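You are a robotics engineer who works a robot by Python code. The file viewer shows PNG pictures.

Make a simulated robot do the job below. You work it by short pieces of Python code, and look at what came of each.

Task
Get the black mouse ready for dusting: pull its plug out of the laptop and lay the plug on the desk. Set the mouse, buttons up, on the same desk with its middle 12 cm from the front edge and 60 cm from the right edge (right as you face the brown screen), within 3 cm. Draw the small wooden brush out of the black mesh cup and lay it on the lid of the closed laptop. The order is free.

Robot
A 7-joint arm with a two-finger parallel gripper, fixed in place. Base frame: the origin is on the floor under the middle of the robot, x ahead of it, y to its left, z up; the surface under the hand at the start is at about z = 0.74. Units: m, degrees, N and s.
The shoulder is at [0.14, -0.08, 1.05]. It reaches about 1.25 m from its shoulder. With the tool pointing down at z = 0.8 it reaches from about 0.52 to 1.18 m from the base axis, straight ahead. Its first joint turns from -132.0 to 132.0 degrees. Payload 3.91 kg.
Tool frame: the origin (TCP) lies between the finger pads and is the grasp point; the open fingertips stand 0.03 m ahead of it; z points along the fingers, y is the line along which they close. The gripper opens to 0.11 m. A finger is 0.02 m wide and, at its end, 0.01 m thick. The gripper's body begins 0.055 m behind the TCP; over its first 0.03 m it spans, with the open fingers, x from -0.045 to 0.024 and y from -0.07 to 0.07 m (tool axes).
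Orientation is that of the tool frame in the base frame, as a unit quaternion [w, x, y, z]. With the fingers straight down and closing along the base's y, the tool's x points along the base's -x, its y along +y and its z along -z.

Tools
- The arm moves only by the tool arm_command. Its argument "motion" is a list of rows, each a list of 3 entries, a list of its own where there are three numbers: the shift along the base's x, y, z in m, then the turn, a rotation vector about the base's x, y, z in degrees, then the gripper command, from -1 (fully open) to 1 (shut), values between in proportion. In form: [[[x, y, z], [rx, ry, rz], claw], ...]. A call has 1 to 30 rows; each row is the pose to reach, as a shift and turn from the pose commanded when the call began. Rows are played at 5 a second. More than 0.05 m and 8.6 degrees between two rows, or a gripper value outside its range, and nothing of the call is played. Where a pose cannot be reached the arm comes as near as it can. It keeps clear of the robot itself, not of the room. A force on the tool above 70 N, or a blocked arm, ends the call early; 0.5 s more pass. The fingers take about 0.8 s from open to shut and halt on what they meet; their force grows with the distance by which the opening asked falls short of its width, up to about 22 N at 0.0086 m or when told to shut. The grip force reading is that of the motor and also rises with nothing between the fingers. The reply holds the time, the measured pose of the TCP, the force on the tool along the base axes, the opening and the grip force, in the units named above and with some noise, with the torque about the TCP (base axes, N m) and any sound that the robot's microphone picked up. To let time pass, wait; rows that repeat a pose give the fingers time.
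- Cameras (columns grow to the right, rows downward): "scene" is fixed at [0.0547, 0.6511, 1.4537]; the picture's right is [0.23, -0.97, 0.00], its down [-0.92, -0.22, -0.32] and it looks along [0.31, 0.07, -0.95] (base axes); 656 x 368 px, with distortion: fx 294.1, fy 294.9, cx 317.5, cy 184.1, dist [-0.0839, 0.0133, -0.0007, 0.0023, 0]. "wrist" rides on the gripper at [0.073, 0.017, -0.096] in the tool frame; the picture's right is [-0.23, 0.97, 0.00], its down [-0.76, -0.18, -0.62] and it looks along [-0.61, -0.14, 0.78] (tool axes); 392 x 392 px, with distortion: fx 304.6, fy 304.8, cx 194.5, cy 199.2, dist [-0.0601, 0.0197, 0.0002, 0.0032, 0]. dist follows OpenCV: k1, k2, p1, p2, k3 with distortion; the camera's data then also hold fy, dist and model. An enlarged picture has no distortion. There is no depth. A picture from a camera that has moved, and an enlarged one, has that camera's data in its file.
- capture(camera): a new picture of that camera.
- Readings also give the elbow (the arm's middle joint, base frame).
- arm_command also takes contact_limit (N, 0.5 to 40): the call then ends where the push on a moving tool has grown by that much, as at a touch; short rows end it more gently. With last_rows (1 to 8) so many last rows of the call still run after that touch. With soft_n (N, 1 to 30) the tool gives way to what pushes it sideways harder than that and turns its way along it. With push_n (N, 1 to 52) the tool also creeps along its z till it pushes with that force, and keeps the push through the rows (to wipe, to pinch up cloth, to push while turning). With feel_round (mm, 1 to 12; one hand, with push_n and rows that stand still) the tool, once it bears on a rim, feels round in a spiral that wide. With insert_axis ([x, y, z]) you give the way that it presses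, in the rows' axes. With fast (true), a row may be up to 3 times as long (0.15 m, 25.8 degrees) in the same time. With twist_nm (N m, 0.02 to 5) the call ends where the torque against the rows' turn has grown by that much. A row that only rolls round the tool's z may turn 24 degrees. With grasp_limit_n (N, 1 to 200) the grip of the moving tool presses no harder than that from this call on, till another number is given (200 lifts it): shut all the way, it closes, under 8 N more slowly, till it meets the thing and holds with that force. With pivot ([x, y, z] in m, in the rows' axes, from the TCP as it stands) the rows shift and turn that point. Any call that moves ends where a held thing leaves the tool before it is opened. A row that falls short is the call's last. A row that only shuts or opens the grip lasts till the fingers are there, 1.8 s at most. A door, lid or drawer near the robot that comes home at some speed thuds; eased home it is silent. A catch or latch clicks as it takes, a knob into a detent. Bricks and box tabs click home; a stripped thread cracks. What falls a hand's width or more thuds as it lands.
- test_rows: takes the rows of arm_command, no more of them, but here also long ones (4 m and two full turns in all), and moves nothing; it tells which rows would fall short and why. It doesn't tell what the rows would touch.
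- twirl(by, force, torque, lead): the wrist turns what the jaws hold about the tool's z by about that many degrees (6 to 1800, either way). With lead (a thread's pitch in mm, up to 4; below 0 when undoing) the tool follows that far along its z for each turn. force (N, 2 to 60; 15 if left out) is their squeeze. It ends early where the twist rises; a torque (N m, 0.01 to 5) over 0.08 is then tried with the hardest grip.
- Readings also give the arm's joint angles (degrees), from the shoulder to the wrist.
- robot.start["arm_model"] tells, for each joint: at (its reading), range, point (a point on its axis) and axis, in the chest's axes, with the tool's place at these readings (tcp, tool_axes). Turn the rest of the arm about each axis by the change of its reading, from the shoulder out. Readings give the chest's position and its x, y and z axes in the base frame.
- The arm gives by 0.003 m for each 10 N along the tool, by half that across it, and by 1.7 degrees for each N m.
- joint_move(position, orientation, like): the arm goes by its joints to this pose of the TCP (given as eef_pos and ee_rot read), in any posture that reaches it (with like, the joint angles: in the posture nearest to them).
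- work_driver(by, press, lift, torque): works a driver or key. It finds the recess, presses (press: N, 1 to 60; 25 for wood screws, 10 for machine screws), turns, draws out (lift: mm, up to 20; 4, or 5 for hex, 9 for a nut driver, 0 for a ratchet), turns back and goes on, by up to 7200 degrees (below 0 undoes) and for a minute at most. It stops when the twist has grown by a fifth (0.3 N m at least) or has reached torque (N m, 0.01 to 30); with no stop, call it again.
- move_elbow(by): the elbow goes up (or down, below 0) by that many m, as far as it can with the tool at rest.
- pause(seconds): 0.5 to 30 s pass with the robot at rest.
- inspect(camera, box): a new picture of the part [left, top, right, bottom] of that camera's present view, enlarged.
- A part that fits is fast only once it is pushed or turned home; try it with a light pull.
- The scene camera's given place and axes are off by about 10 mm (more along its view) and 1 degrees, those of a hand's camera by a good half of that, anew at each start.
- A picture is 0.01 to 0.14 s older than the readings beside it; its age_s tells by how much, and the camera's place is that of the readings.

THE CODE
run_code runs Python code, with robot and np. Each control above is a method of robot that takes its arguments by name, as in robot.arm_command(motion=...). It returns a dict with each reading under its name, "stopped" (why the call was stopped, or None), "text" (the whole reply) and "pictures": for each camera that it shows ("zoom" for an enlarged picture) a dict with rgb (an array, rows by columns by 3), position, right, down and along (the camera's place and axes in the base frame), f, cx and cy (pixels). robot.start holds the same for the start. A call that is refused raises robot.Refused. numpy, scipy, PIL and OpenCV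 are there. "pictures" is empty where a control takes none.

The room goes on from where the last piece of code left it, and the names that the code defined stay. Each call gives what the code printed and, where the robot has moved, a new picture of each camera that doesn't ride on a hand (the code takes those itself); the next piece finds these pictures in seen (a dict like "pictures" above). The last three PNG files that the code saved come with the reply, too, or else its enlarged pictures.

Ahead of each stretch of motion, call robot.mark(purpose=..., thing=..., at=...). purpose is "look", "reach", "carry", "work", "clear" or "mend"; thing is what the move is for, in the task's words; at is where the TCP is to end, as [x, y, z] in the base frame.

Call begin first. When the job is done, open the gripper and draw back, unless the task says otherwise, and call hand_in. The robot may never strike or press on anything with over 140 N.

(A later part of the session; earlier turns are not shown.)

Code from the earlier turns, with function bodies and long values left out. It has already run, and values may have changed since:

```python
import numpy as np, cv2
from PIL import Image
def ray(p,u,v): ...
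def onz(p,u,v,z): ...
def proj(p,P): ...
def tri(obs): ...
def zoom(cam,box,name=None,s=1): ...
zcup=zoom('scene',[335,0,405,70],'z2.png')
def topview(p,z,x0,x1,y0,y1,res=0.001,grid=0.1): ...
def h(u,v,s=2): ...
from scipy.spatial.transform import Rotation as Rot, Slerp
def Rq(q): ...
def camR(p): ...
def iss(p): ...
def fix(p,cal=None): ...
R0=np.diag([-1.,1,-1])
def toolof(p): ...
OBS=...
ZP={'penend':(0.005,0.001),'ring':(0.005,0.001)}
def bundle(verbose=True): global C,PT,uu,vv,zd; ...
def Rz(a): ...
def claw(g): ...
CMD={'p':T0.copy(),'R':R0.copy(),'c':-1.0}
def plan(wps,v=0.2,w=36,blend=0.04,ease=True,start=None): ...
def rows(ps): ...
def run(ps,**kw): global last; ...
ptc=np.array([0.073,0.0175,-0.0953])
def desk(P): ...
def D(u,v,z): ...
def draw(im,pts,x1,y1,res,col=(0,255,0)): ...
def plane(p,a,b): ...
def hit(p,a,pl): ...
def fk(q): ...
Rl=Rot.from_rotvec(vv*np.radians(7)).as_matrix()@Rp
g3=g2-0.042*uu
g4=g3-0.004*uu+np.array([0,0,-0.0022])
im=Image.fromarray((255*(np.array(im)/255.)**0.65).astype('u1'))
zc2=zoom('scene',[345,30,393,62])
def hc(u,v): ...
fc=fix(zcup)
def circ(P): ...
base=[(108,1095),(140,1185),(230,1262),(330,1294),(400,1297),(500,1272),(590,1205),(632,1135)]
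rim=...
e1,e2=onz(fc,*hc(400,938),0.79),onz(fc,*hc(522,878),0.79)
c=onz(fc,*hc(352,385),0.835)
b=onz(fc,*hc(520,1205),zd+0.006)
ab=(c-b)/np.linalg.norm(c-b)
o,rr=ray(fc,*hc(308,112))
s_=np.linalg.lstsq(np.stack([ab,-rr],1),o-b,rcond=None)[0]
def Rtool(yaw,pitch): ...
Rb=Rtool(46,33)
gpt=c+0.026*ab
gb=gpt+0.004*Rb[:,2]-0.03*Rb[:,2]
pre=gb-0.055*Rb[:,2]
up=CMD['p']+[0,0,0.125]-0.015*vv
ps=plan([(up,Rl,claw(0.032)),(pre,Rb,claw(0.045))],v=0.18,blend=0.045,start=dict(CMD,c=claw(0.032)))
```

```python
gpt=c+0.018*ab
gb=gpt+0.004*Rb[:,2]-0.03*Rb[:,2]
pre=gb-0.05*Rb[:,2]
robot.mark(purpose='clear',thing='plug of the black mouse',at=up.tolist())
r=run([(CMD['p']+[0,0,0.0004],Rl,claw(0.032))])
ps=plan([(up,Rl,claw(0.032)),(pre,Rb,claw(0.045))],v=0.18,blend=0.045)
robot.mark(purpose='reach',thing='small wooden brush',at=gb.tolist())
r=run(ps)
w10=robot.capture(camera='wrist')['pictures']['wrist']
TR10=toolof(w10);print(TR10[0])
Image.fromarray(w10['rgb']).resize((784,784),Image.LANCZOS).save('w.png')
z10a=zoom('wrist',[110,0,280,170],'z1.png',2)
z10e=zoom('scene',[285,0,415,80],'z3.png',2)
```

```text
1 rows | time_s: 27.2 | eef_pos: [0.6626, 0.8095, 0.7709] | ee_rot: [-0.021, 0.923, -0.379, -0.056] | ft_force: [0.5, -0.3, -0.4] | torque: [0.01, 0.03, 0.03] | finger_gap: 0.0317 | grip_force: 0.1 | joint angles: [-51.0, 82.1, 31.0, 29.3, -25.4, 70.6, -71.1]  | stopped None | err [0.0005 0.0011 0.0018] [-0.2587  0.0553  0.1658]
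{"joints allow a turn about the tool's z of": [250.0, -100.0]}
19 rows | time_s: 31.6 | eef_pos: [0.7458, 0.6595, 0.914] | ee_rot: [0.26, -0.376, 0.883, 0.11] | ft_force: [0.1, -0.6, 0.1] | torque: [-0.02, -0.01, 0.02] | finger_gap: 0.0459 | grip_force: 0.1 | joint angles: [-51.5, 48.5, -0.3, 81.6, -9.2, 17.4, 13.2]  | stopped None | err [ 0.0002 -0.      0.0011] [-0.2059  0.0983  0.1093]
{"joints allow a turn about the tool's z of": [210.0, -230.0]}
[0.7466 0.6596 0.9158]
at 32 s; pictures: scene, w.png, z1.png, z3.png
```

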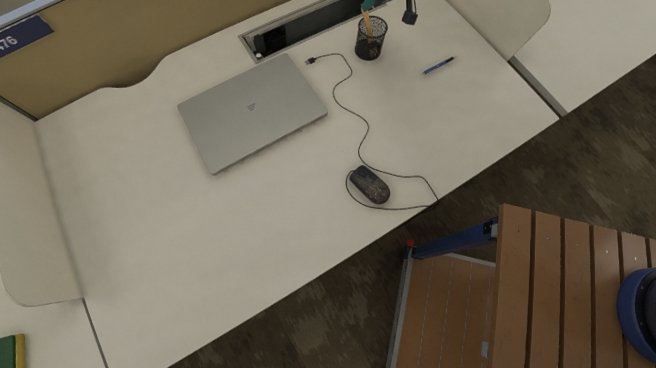

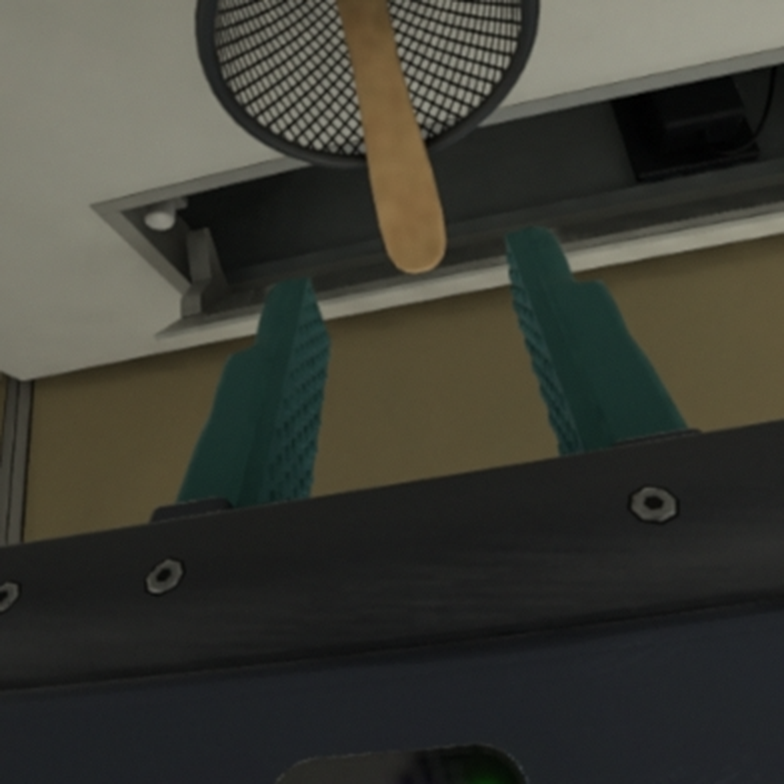

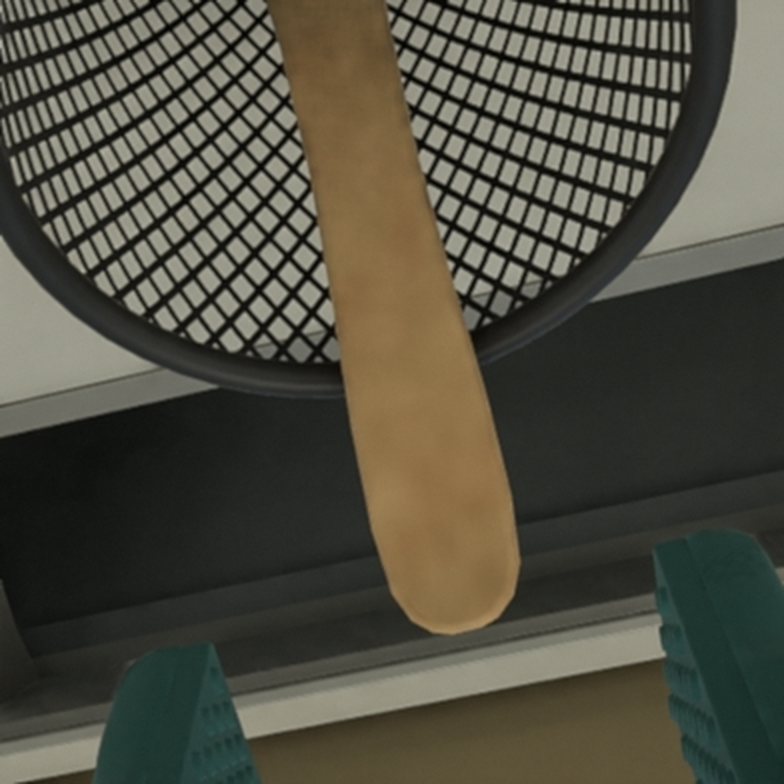

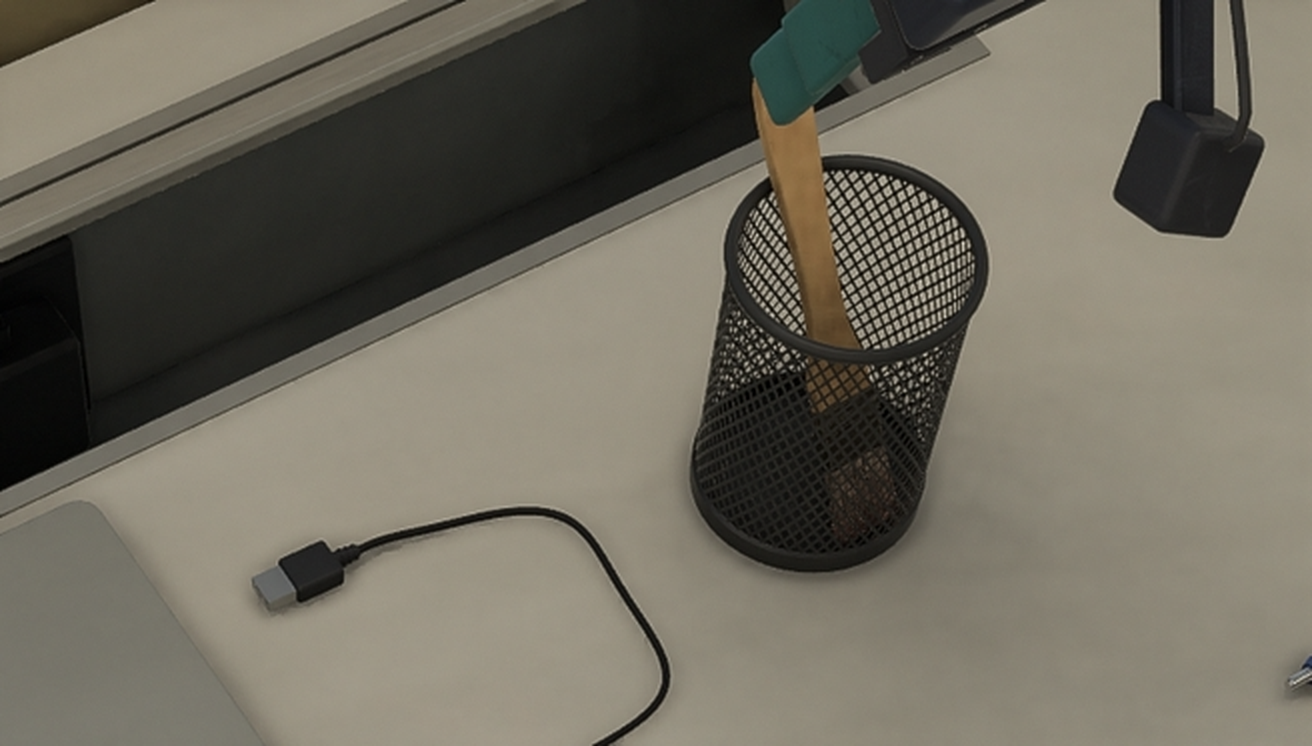

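```python
OBS['hatchR']=[(zcup,*hc(790,117)),(w10,*h(90,205))];ZP['hatchR']=(0.0005,0.001)
OBS['knobR']=[(zcup,*hc(555,78)),(w10,*h(159,221))]
OBS['btip']=[(zcup,*hc(314,117)),(z10a,*h(463,626))]
bundle()
def plane2(p,a,b):
    o,r1=ray(fix(p),*a);_,r2=ray(fix(p),*b);n=np.cross(r1,r2);return o,n/np.linalg.norm(n)
pw=plane2(z10a,h(350,100),h(448,550))
def hit2(p,a,pl):
    o,r=ray(fix(p),*a);return o+r*((pl[0]-o)@pl[1])/(r@pl[1])
L=[hit2(zcup,hc(*q),pw) for q in [(314,117),(323,200),(356,400),(405,650),(461,908),(486,1045),(520,1205)]]
for P in L: print(P,desk(P))
a=L[1]-L[4];a/=np.linalg.norm(a);print(a,np.degrees(np.arccos(a[2])),np.degrees(np.arctan2(a[1],a[0])))
rimw=[(3,200),(60,278),(150,345),(250,377),(330,381),(490,344),(600,272),(680,170),(712,40)]
for z in (0.828,0.831,0.834): print(z,circ([onz(fix(z10a),*h(*q),z) for q in rimw]),circ([onz(fix(zcup),*hc(*q),z) for q in rim]))
print('tip now',desk(TR10[0]+0.03*TR10[1][:,2]))
```

```text
cost 33.684911396747175 
scene [ 0.0027  0.0038 -0.0015] [-0.0714  0.0878 -1.0914] 
wrist [-0.0063  0.0073 -0.0025] [0.0595 0.1415 0.0637] 
zd,fw,fl,C [0.7413 0.0096 0.0291 0.6553 0.0586] 45.156186952782896 sd [0.0018 0.0001 0.0009 0.0017 0.0018 0.0024]
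penend [0.6912 0.4831 0.7463] [0.0014 0.0006 0.0017]
ring [0.7349 0.4399 0.7464] [0.0018 0.0008 0.0019]
dpi [0.5735 0.4614 0.773 ] [0.0009 0.0005 0.0017]
spot [0.5366 0.4266 0.7684] [0.0008 0.0005 0.0018]
dc1 [0.571  0.4523 0.7734] [0.0009 0.0005 0.0017]
dc2 [0.5638 0.4583 0.775 ] [0.0009 0.0005 0.0017]
knob [0.6431 0.9782 0.7375] [0.0007 0.0008 0.0014]
pc1 [0.637  0.8443 0.7505] [0.0004 0.0004 0.0012]
pc2 [0.6262 0.8335 0.7517] [0.0004 0.0004 0.0011]
exit [0.6383 0.832  0.748 ] [0.0004 0.0004 0.0012]
po1 [0.6219 0.8585 0.7459] [0.0025 0.004  0.009 ]
po2 [0.6124 0.8499 0.7446] [0.003  0.0035 0.009 ]
hatchR [0.9523 0.6281 0.7418] [0.0026 0.0009 0.002 ]
knobR [0.962  0.6673 0.7333] [0.0058 0.0011 0.0045]
btip [0.7777 0.6938 0.8671] [0.0014 0.0007 0.0012]
[('f', array([-2.2,  0.6])), ('front', np.float64(3.1))]
[0.7779 0.6939 0.8664] [0.3611 0.5369 0.1251]
[0.7751 0.6905 0.857 ] [0.3607 0.5326 0.1157]
[0.7663 0.6805 0.8353] [0.3598 0.5192 0.0939]
[0.7536 0.6662 0.8082] [0.3588 0.5001 0.0668]
[0.7389 0.6499 0.7797] [0.3577 0.4782 0.0384]
[0.7315 0.6415 0.7631] [0.3571 0.4671 0.0217]
[0.7218 0.6308 0.744 ] [0.3564 0.4526 0.0026]
[0.3835 0.4299 0.8174] 35.17669711355878 48.26314466170987
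0.828 (array([0.7476, 0.6608]), np.float64(0.04104013931093017)) (array([0.7467, 0.6577]), np.float64(0.03990565393254434))
0.831 (array([0.7456, 0.6591]), np.float64(0.04012818501075562)) (array([0.7433, 0.6576]), np.float64(0.039714381517662045))
0.834 (array([0.7437, 0.6574]), np.float64(0.03921623071060285)) (array([0.74  , 0.6576]), np.float64(0.039523109102774914))
tip now [0.3594 0.5068 0.1493]
at 32 s; pictures: none, as the robot has not moved
```

```python
ab=a.copy();hd=np.array([ab[0],ab[1],0]);hd/=np.linalg.norm(hd)
nb=-ab[2]*hd+np.array([0,0,np.hypot(ab[0],ab[1])])
Rb=Rtool(47.5,33)
gpt=L[1]-0.006*ab-0.003*nb
gb=gpt+(0.004-0.0295)*Rb[:,2]
off=np.array([0.0005,0,0.002])
print(gb,TR10[0]-CMD['p'])
ps=plan([(gb-off,Rb,claw(0.034))],v=0.07)
robot.mark(purpose='reach',thing='small wooden brush',at=gb.tolist())
r=run(ps)
w11=robot.capture(camera='wrist')['pictures']['wrist']
TR11=toolof(w11);tp=TR11[0]+0.0295*TR11[1][:,2];print(TR11[0],(tp-L[1])@ab,(tp-L[1])@nb,(tp-L[1])@np.cross(nb,ab))
z11a=zoom('wrist',[110,50,300,240],'z1.png',2)
z11e=zoom('scene',[340,0,400,36],'z3.png',2)
```

```text
[0.7651 0.6795 0.8717] [0.001  0.     0.0029]
7 rows | time_s: 33.7 | eef_pos: [0.7654, 0.6791, 0.8701] | ee_rot: [0.257, -0.389, 0.877, 0.115] | ft_force: [-0.2, -0.4, 0.2] | torque: [0.01, 0.02, 0.0] | finger_gap: 0.033 | grip_force: 0.1 | joint angles: [-49.9, 53.8, 1.7, 76.5, -9.4, 17.1, 11.0]  | stopped None | err [ 0.0008 -0.0004  0.0004] [-0.1458  0.2695  0.37  ]
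{"joints allow a turn about the tool's z of": [210.0, -220.0]}
[0.7646 0.6805 0.8727] -0.006490687932490096 -0.006489066649795676 0.0011708575789930427
at 34 s; pictures: scene, z1.png, z3.png
```

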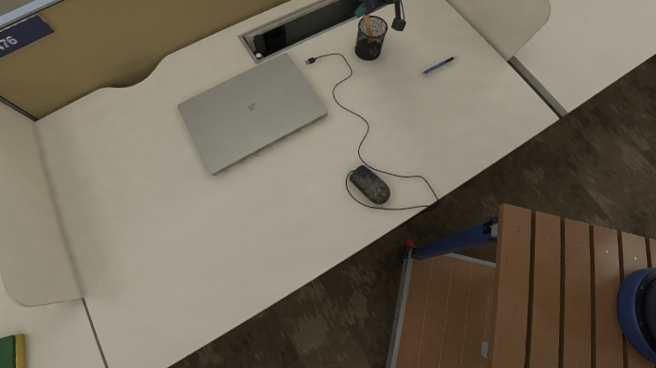

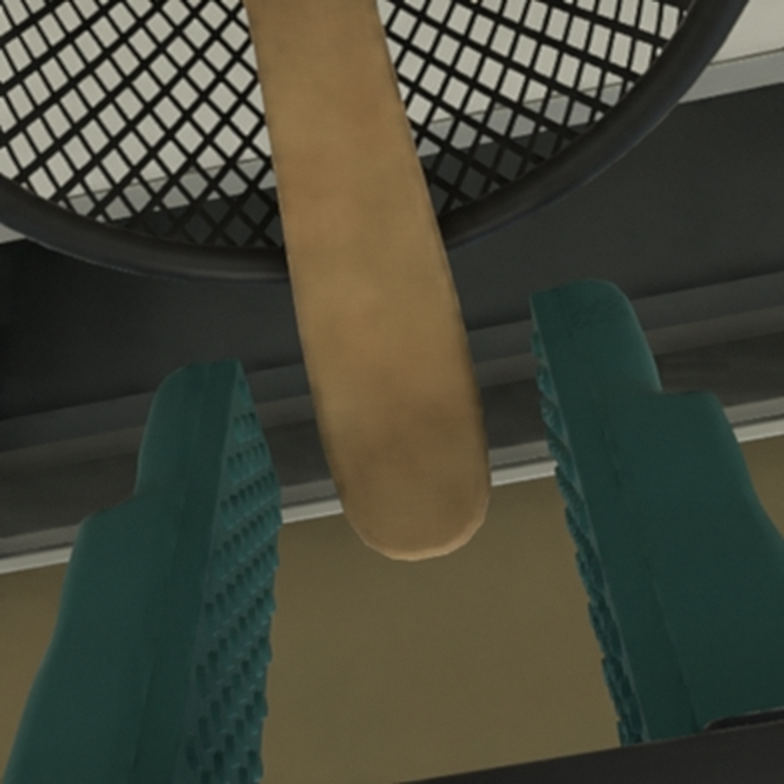

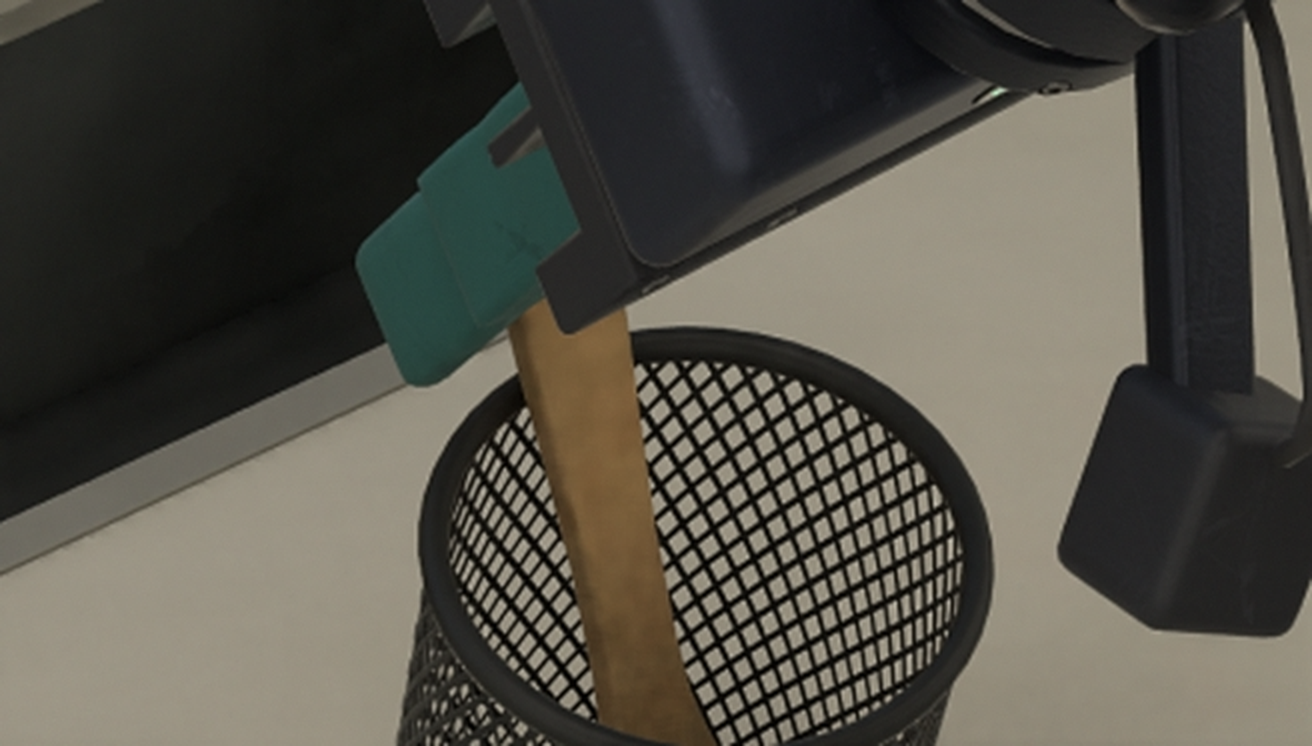

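```python
X,e=tri([(fix(z10a),*h(463,626)),(fix(z11a),*h(428,552)),(fix(zcup),*hc(314,117))])
X2,e2=tri([(fix(z10a),*h(463,626)),(fix(z11a),*h(428,552))])
print(X,e,X2,e2,(X-L[1])@nb,(X2-L[1])@nb)
depth=(X-tp)@nb;print('tip centre below top face',depth)
if 0.005<depth<0.010:
    r=run([(CMD['p'].copy(),Rb,1.0)])
    z12a=zoom('wrist',[110,50,300,240],'z1.png',2)
    z12e=zoom('scene',[335,0,405,70],'z3.png',2)
```

```text
[0.777  0.6939 0.8674] [0.001, 0.0008, 0.0002] [0.7805 0.6971 0.8652] [0.0008, 0.0008] 0.0028900773843919814 -0.0022434971397505155
tip centre below top face 0.009379144034187659
1 rows | time_s: 34.3 | eef_pos: [0.7655, 0.6791, 0.87] | ee_rot: [0.258, -0.386, 0.878, 0.114] | ft_force: [0.3, 0.7, 0.8] | mean force: [0.2, 0.1, 0.0] | torque: [0.01, 0.03, 0.01] | finger_gap: 0.0179 | grip_force: 22.0 | joint angles: [-49.9, 53.8, 1.7, 76.5, -9.4, 17.1, 11.0]  | stopped None | err [ 0.0009 -0.0004  0.0003] [-0.1259  0.1938 -0.0189]
{'mean force': [0.2, 0.1, 0.0], "joints allow a turn about the tool's z of": [210.0, -220.0]}
at 34 s; pictures: scene, z1.png, z3.png
```

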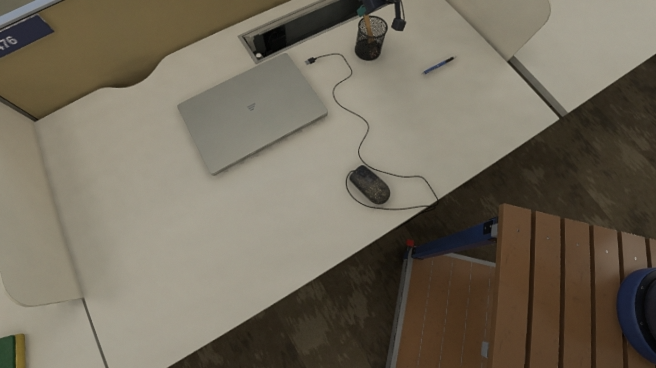

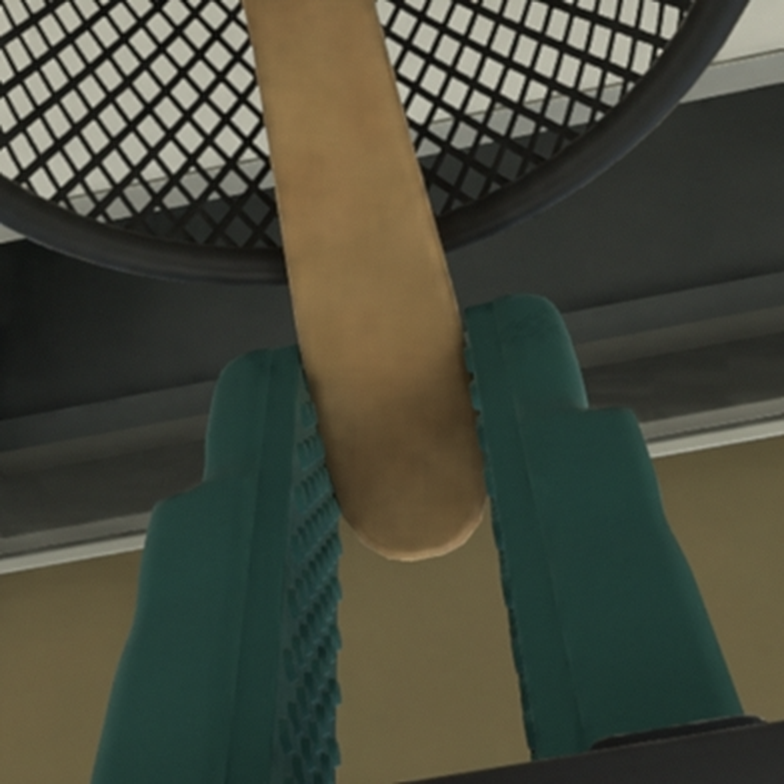

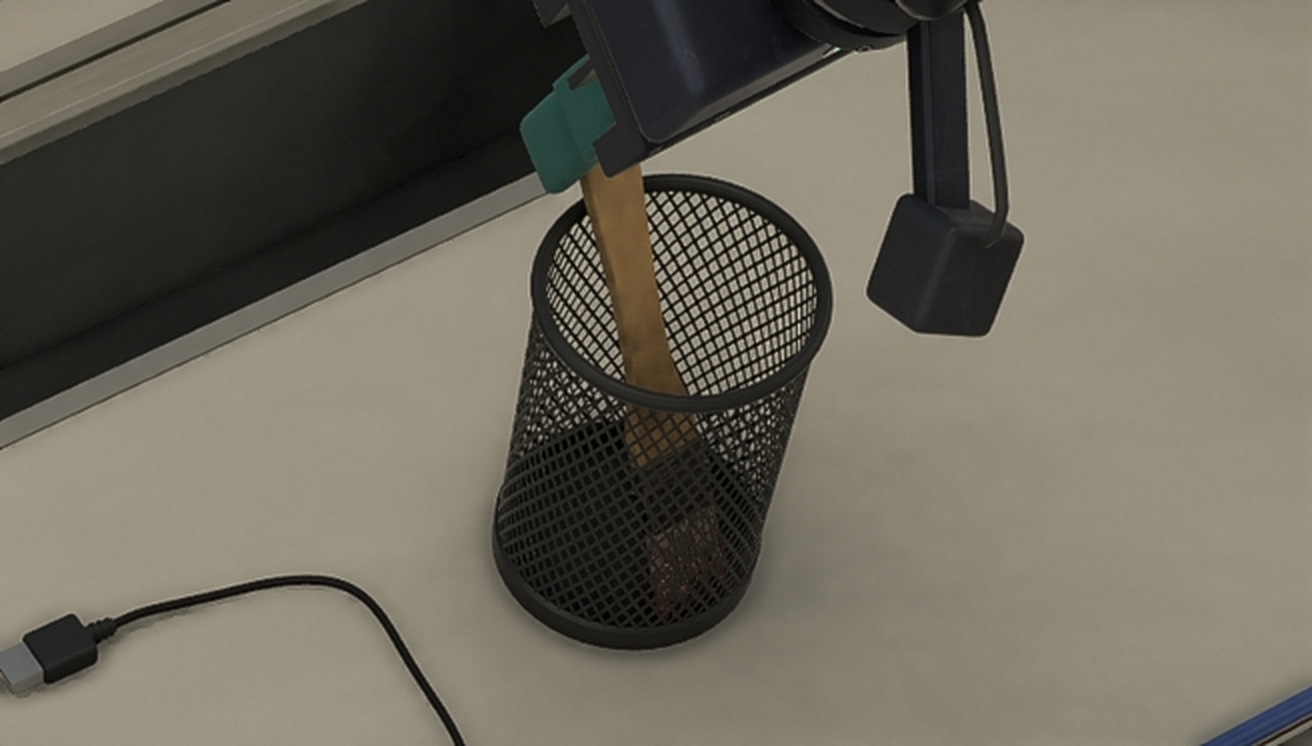

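```python
Tg,Rg=toolof(z12a)
bt_t=Rg.T@(L[6]-0.003*nb-Tg)   # bristle tip in tool frame
ht_t=Rg.T@(L[0]-0.003*nb-Tg)
p_out=CMD['p']+np.array([0,0,0.118])+0.047*hd
Rd=Rtool(-44,-19.5)
print('brush slope at placing',np.degrees(np.arcsin((Rd@(ht_t-bt_t))[2]/np.linalg.norm(ht_t-bt_t))))
zlid=0.759
corner=np.array([-0.0096,0,0.0298])
pd=D(0.70,0.45,zlid)-Rd@corner
print(pd,'bristle',desk(pd+Rd@bt_t),'handle',desk(pd+Rd@ht_t))
ps=plan([(p_out,Rb,1.0)],v=0.1)
ps2=plan([(pd+[0,0,0.075],Rd,1.0),(pd+[0,0,0.02],Rd,1.0)],v=0.15,w=34,blend=0.04,start=dict(p=p_out,R=Rb,c=1.0))
print(len(ps),len(ps2),robot.test_rows(motion=rows([ps[-1]]+ps2+[(pd,Rd,1.0)]))['text'])
for p,R,_ in ps2: print(desk(p+R@ht_t),desk(p+R@bt_t),round(np.linalg.norm(p-0.205*R[:,2]-[0.14,-0.08,1.051]),3))
robot.mark(purpose='work',thing='small wooden brush',at=p_out.tolist())
r=run(ps)
w13=robot.capture(camera='wrist')['pictures']['wrist']
Image.fromarray(w13['rgb']).resize((784,784),Image.LANCZOS).save('w.png')
z13a=zoom('wrist',[110,50,300,240],'z1.png',2)
z13e=zoom('scene',[335,0,405,70],'z3.png',2)
```

```text
brush slope at placing 2.9960686011332025
[0.477  0.8706 0.7903] bristle [0.8409 0.4455 0.0194] handle [0.6924 0.4492 0.0272]
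9 20 every row is in reach
[0.3669 0.584  0.2367] [0.3647 0.4987 0.1149] 0.926
[0.3789 0.5794 0.2314] [0.3848 0.4907 0.1121] 0.927
[0.3979 0.5718 0.2229] [0.4169 0.479  0.1082] 0.931
[0.418  0.5637 0.2139] [0.451  0.468  0.1049] 0.935
[0.4383 0.5554 0.205 ] [0.485  0.4585 0.1022] 0.94
[0.4587 0.5469 0.196 ] [0.519  0.4504 0.1002] 0.945
[0.4792 0.5382 0.187 ] [0.5528 0.4437 0.0988] 0.95
[0.5    0.5294 0.1781] [0.586  0.4385 0.0978] 0.955
[0.5209 0.5205 0.1692] [0.6188 0.4347 0.0972] 0.96
[0.5421 0.5116 0.1604] [0.6507 0.4323 0.0969] 0.965
[0.5634 0.5025 0.1516] [0.6819 0.4311 0.0968] 0.969
[0.585  0.4934 0.1429] [0.712  0.4312 0.0967] 0.973
[0.6067 0.4843 0.1343] [0.741  0.4325 0.0967] 0.976
[0.6287 0.4751 0.1258] [0.7688 0.4347 0.0965] 0.979
[0.6509 0.466  0.1174] [0.7954 0.4379 0.0961] 0.981
[0.6732 0.4569 0.1091] [0.8205 0.4417 0.0953] 0.982
[0.6886 0.4507 0.0944] [0.837  0.4448 0.0855] 0.982
[0.6924 0.4492 0.0704] [0.8409 0.4455 0.0626] 0.983
[0.6924 0.4492 0.053 ] [0.8409 0.4455 0.0452] 0.983
[0.6924 0.4492 0.0472] [0.8409 0.4455 0.0394] 0.983
9 rows | time_s: 36.5 | eef_pos: [0.7962, 0.7129, 0.9903] | ee_rot: [0.257, -0.388, 0.877, 0.115] | ft_force: [0.1, -0.5, 0.1] | torque: [-0.01, -0.02, -0.01] | finger_gap: 0.0179 | grip_force: 21.7 | joint angles: [-48.7, 52.0, 4.0, 64.9, -8.7, 30.6, 8.7]  | stopped None | err [ 0.0003 -0.0017  0.0026] [-0.1161  0.2827  0.2695]
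{"joints allow a turn about the tool's z of": [200.0, -210.0]}
at 37 s; pictures: scene, w.png, z1.png, z3.png
```

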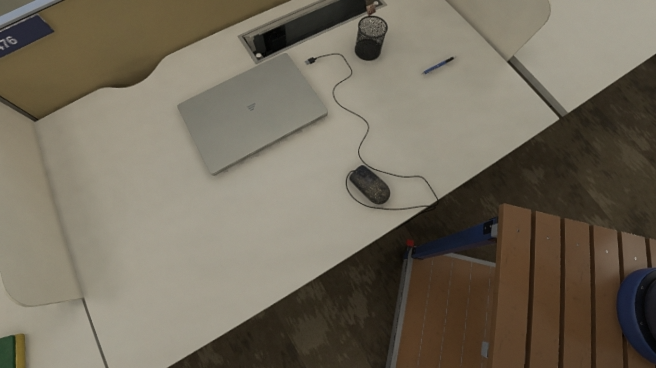

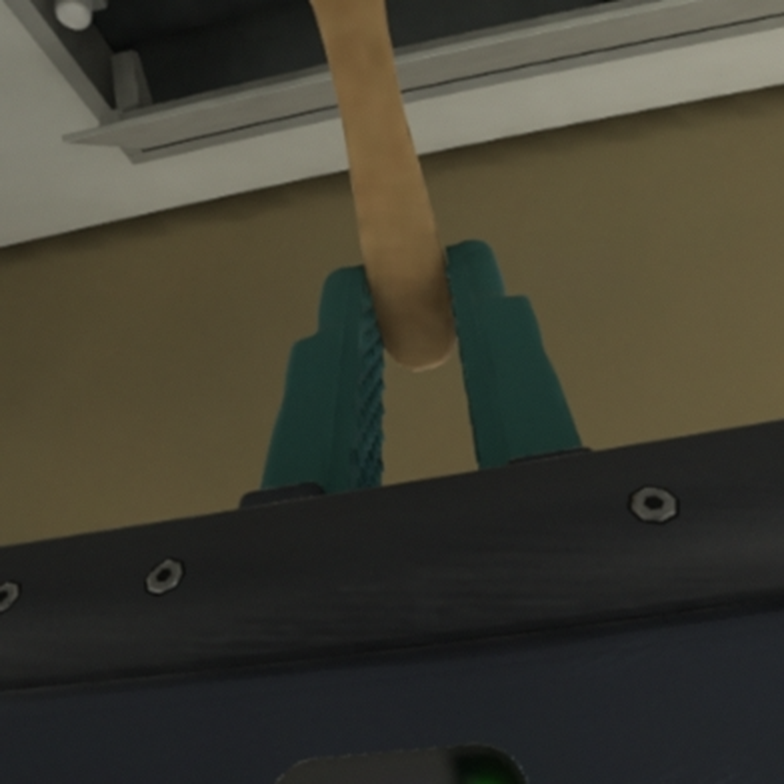

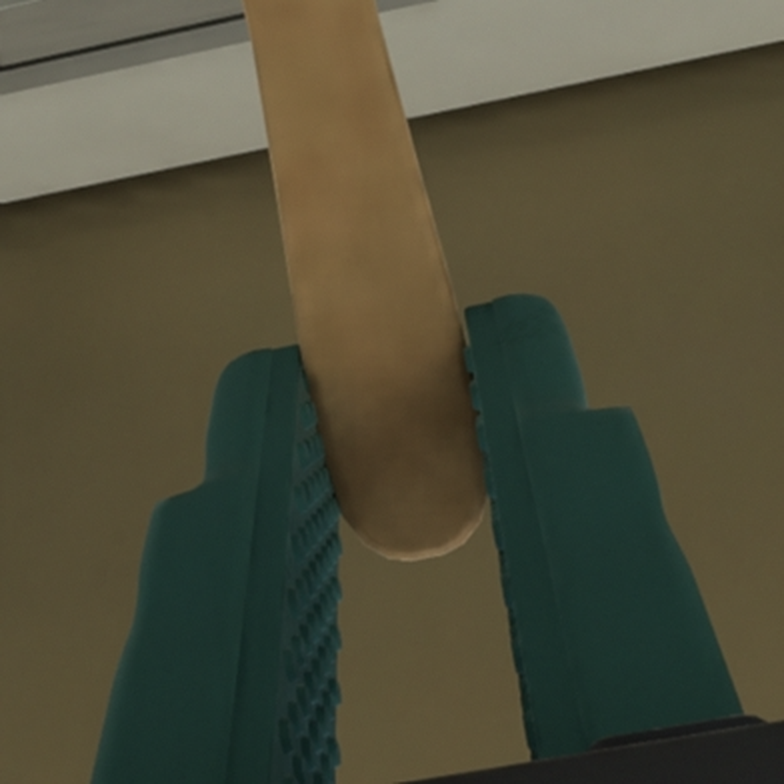

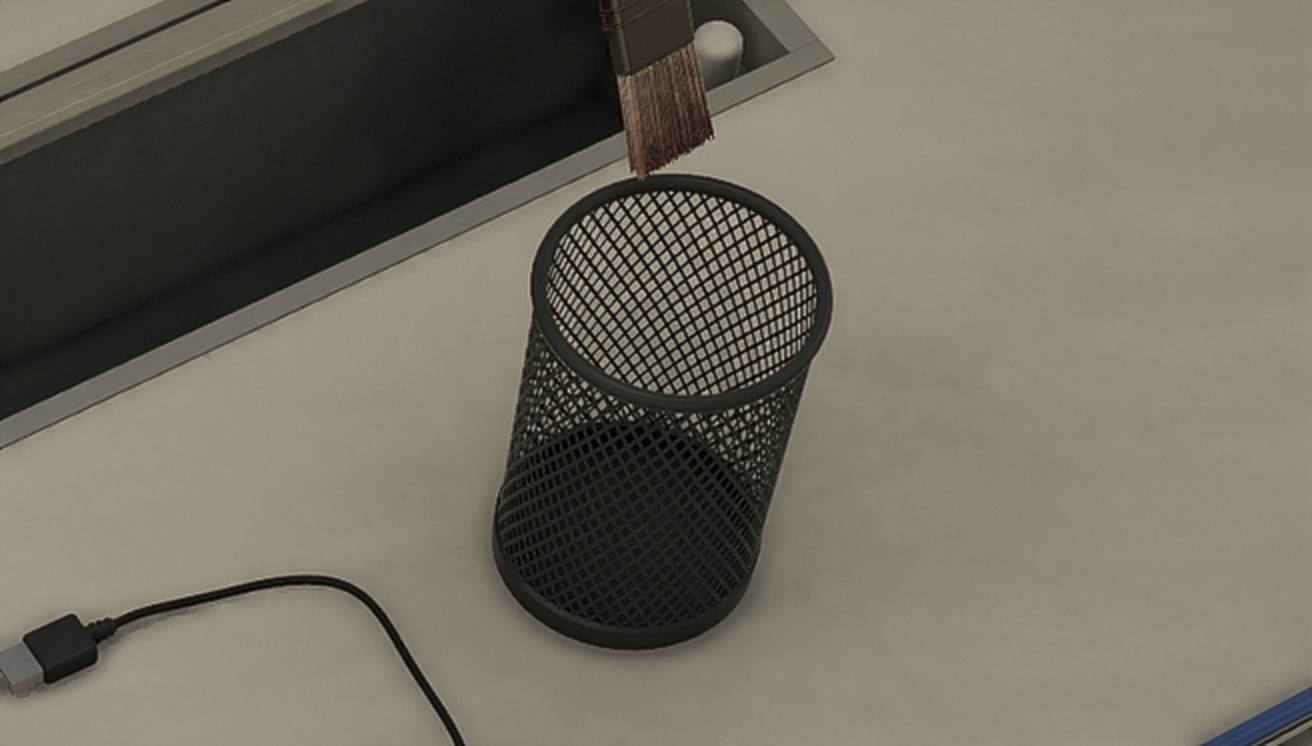

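```python
Rd=Rtool(-45,-21)
pd=D(0.695,0.455,zlid)-Rd@corner
print(pd,'bristle',desk(pd+Rd@bt_t),'handle',desk(pd+Rd@ht_t))
ps2=plan([(pd+[0,0,0.09],Rd,1.0),(pd+[0,0,0.012],Rd,1.0)],v=0.15,w=34,blend=0.05)
print(robot.test_rows(motion=rows(ps2+[(pd,Rd,1.0)]))['text'])
robot.mark(purpose='carry',thing='small wooden brush',at=pd.tolist())
r=run(ps2)
w14=robot.capture(camera='wrist')['pictures']['wrist']
T14,R14=toolof(w14);print(T14,desk(T14+R14@bt_t))
Image.fromarray(w14['rgb']).resize((784,784),Image.LANCZOS).save('w.png')
z14e=zoom('scene',[205,65,305,135],'z3.png',2)
print(proj(fix(z14e),T14+R14@bt_t)*2)
```

```text
[0.4846 0.8701 0.7903] bristle [0.8359 0.453  0.0231] handle [0.6872 0.4541 0.027 ]
every row is in reach
21 rows | time_s: 41.1 | eef_pos: [0.4844, 0.8704, 0.8051] | ee_rot: [-0.171, 0.378, 0.907, 0.072] | ft_force: [0.0, 0.0, -0.9] | torque: [-0.02, -0.02, 0.03] | finger_gap: 0.0179 | grip_force: 22.1 | joint angles: [-66.4, 69.6, -0.7, 49.1, 24.9, 55.9, 98.1]  | stopped None | err [-0.0002  0.0003  0.0028] [ 0.3271  0.2179 -0.2629]
{"joints allow a turn about the tool's z of": [80.0, -300.0]}
[0.4851 0.8692 0.8041] [0.8351 0.4533 0.0375]
[[386.439  593.8752]]
at 41 s; pictures: scene, w.png, z3.png
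```

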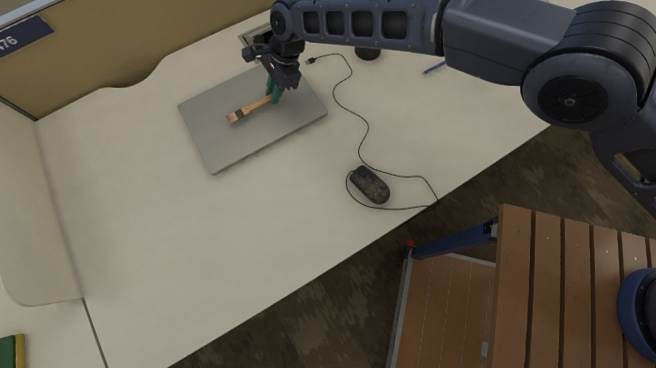

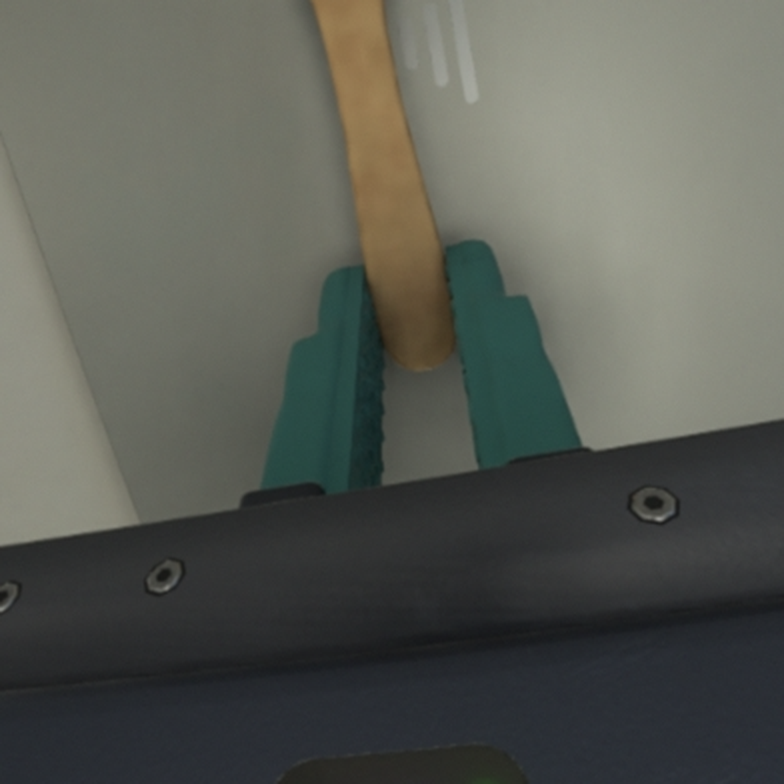

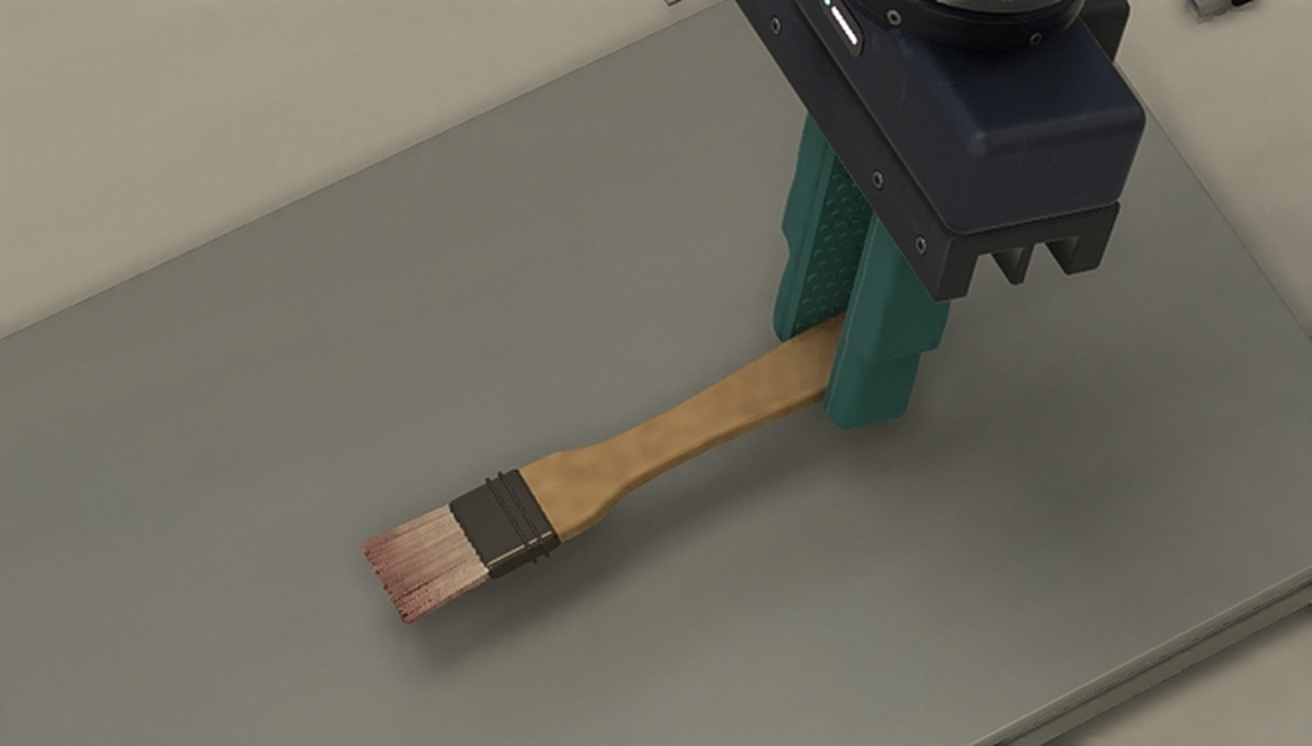

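```python
r=run([(pd+[0,0,dz],Rd,1.0) for dz in (0.008,0.005,0.003,0.0015,0.0003,-0.0008,-0.0018,-0.0028,-0.0038,-0.0048)],contact_limit=2.5)
z15e=zoom('scene',[205,65,305,135],'z3.png',2)
z15a=zoom('wrist',[110,50,300,240],'z1.png',2)
print(toolof(z15a)[0],pd)
```

```text
10 rows | time_s: 43.7 | eef_pos: [0.4845, 0.8702, 0.79] | ee_rot: [-0.171, 0.378, 0.907, 0.072] | ft_force: [0.6, -0.4, 0.6] | torque: [0.02, -0.01, 0.02] | finger_gap: 0.0179 | grip_force: 22.3 | joint angles: [-66.4, 70.6, -0.6, 48.7, 25.0, 55.3, 97.9]  | stopped stopped in row 10: the force on the tool changed by as much as was asked; the commanded pose now lies on the row's line, as far along as the tool got | err [0. 0. 0.] [ 0.3271  0.2179 -0.2629]
{"joints allow a turn about the tool's z of": [80.0, -300.0], 'stopped in row 10': "the force on the tool changed by as much as was asked; the commanded pose now lies on the row's line, as far along as the tool got"}
[0.4852 0.8705 0.7899] [0.4846 0.8701 0.7903]
at 44 s; pictures: scene, z3.png, z1.png
```

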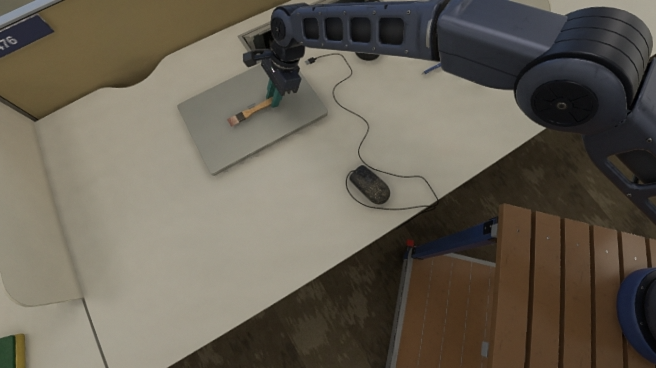

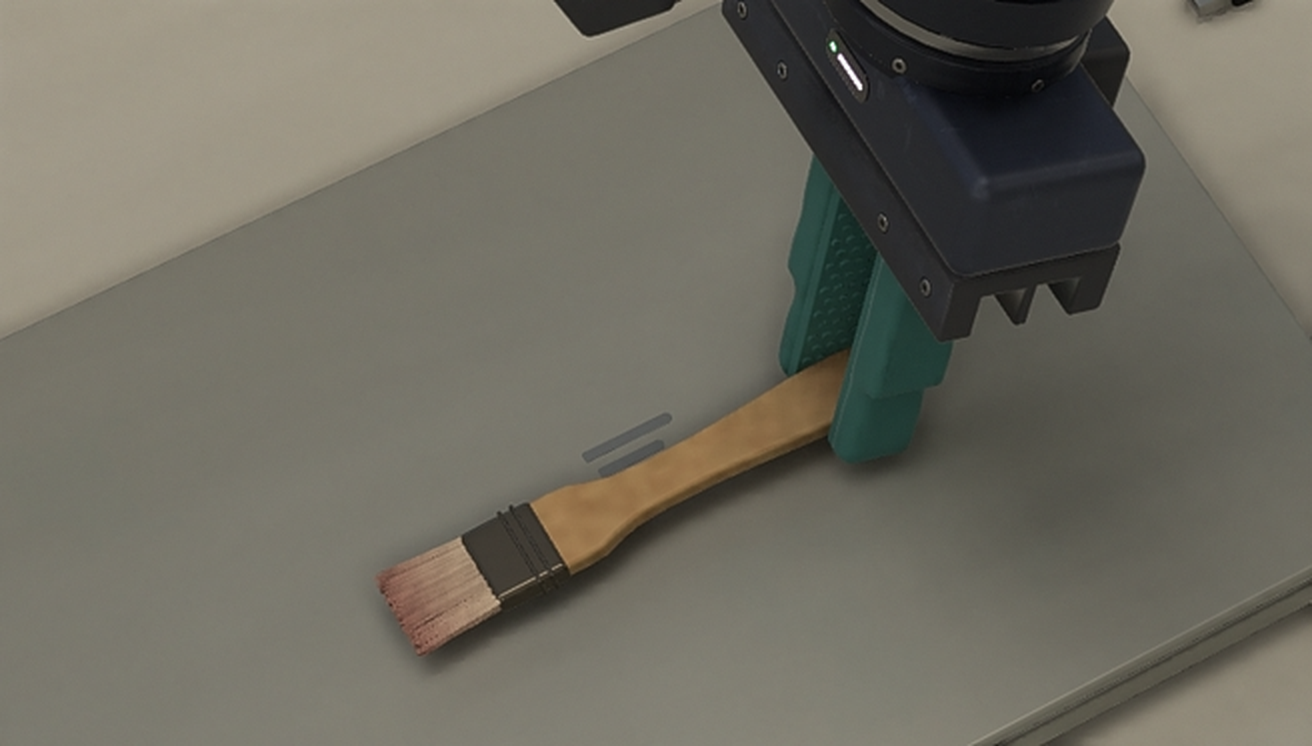

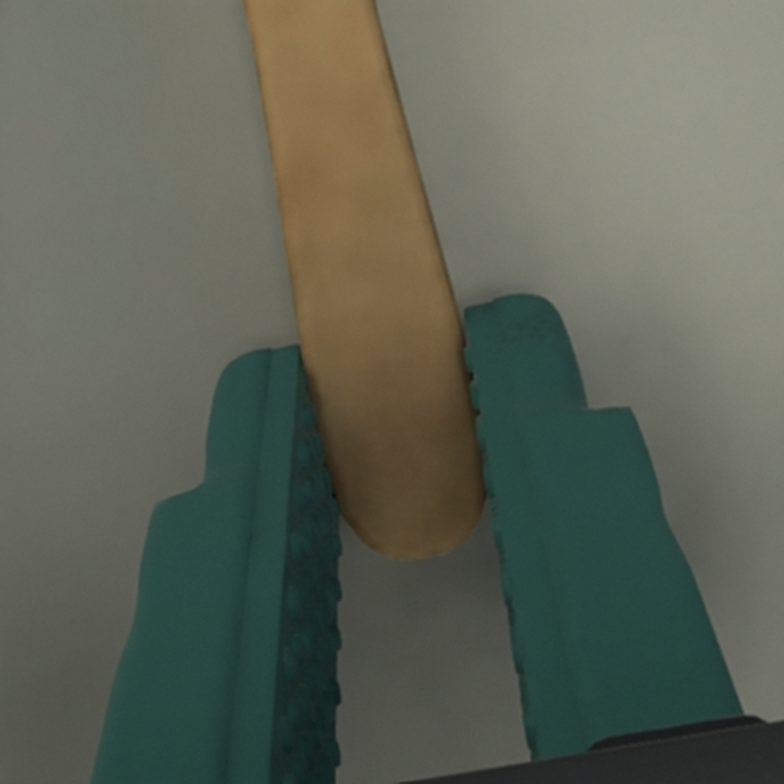

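```python
p0=CMD['p'].copy()
pend=p0+np.array([0,0,0.17])-0.07*vv-0.05*uu
robot.mark(purpose='clear',thing='small wooden brush',at=pend.tolist())
r=run([(p0+[0,0,0.0004],Rd,claw(0.04))])
ps=plan([(p0+[0,0,0.05]-0.008*uu,Rd,claw(0.06)),(pend,Rd,-1.0)],v=0.16)
print(robot.test_rows(motion=rows(ps))['text'])
r=run(ps)
zA=zoom('scene',[170,45,340,185],'z1.png',2)
zB=zoom('scene',[330,150,450,225],'z2.png',2)
zC=zoom('scene',[280,5,460,95],'z3.png',2)
```

```text
1 rows | time_s: 44.4 | eef_pos: [0.4846, 0.8702, 0.7905] | ee_rot: [-0.17, 0.377, 0.908, 0.071] | ft_force: [1.0, -0.1, -0.3] | torque: [0.0, 0.01, 0.0] | finger_gap: 0.0399 | grip_force: 0.1 | joint angles: [-66.4, 70.6, -0.6, 48.7, 25.0, 55.3, 97.9]  | stopped None | err [0.0001 0.     0.0001] [ 0.1911  0.1296 -0.1043]
{"joints allow a turn about the tool's z of": [80.0, -300.0]}
every row is in reach
9 rows | time_s: 46.7 | eef_pos: [0.4683, 0.7852, 0.9612] | ee_rot: [-0.169, 0.379, 0.907, 0.072] | ft_force: [0.2, -0.9, 0.0] | torque: [0.0, -0.02, 0.0] | finger_gap: 0.1077 | grip_force: 0.1 | joint angles: [-65.1, 50.1, -0.4, 69.8, 24.7, 55.1, 96.7]  | stopped None | err [-0.0023 -0.0001  0.0012] [ 0.2215  0.0177 -0.3829]
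{"joints allow a turn about the tool's z of": [90.0, -310.0]}
at 47 s; pictures: scene, z1.png, z2.png, z3.png
```

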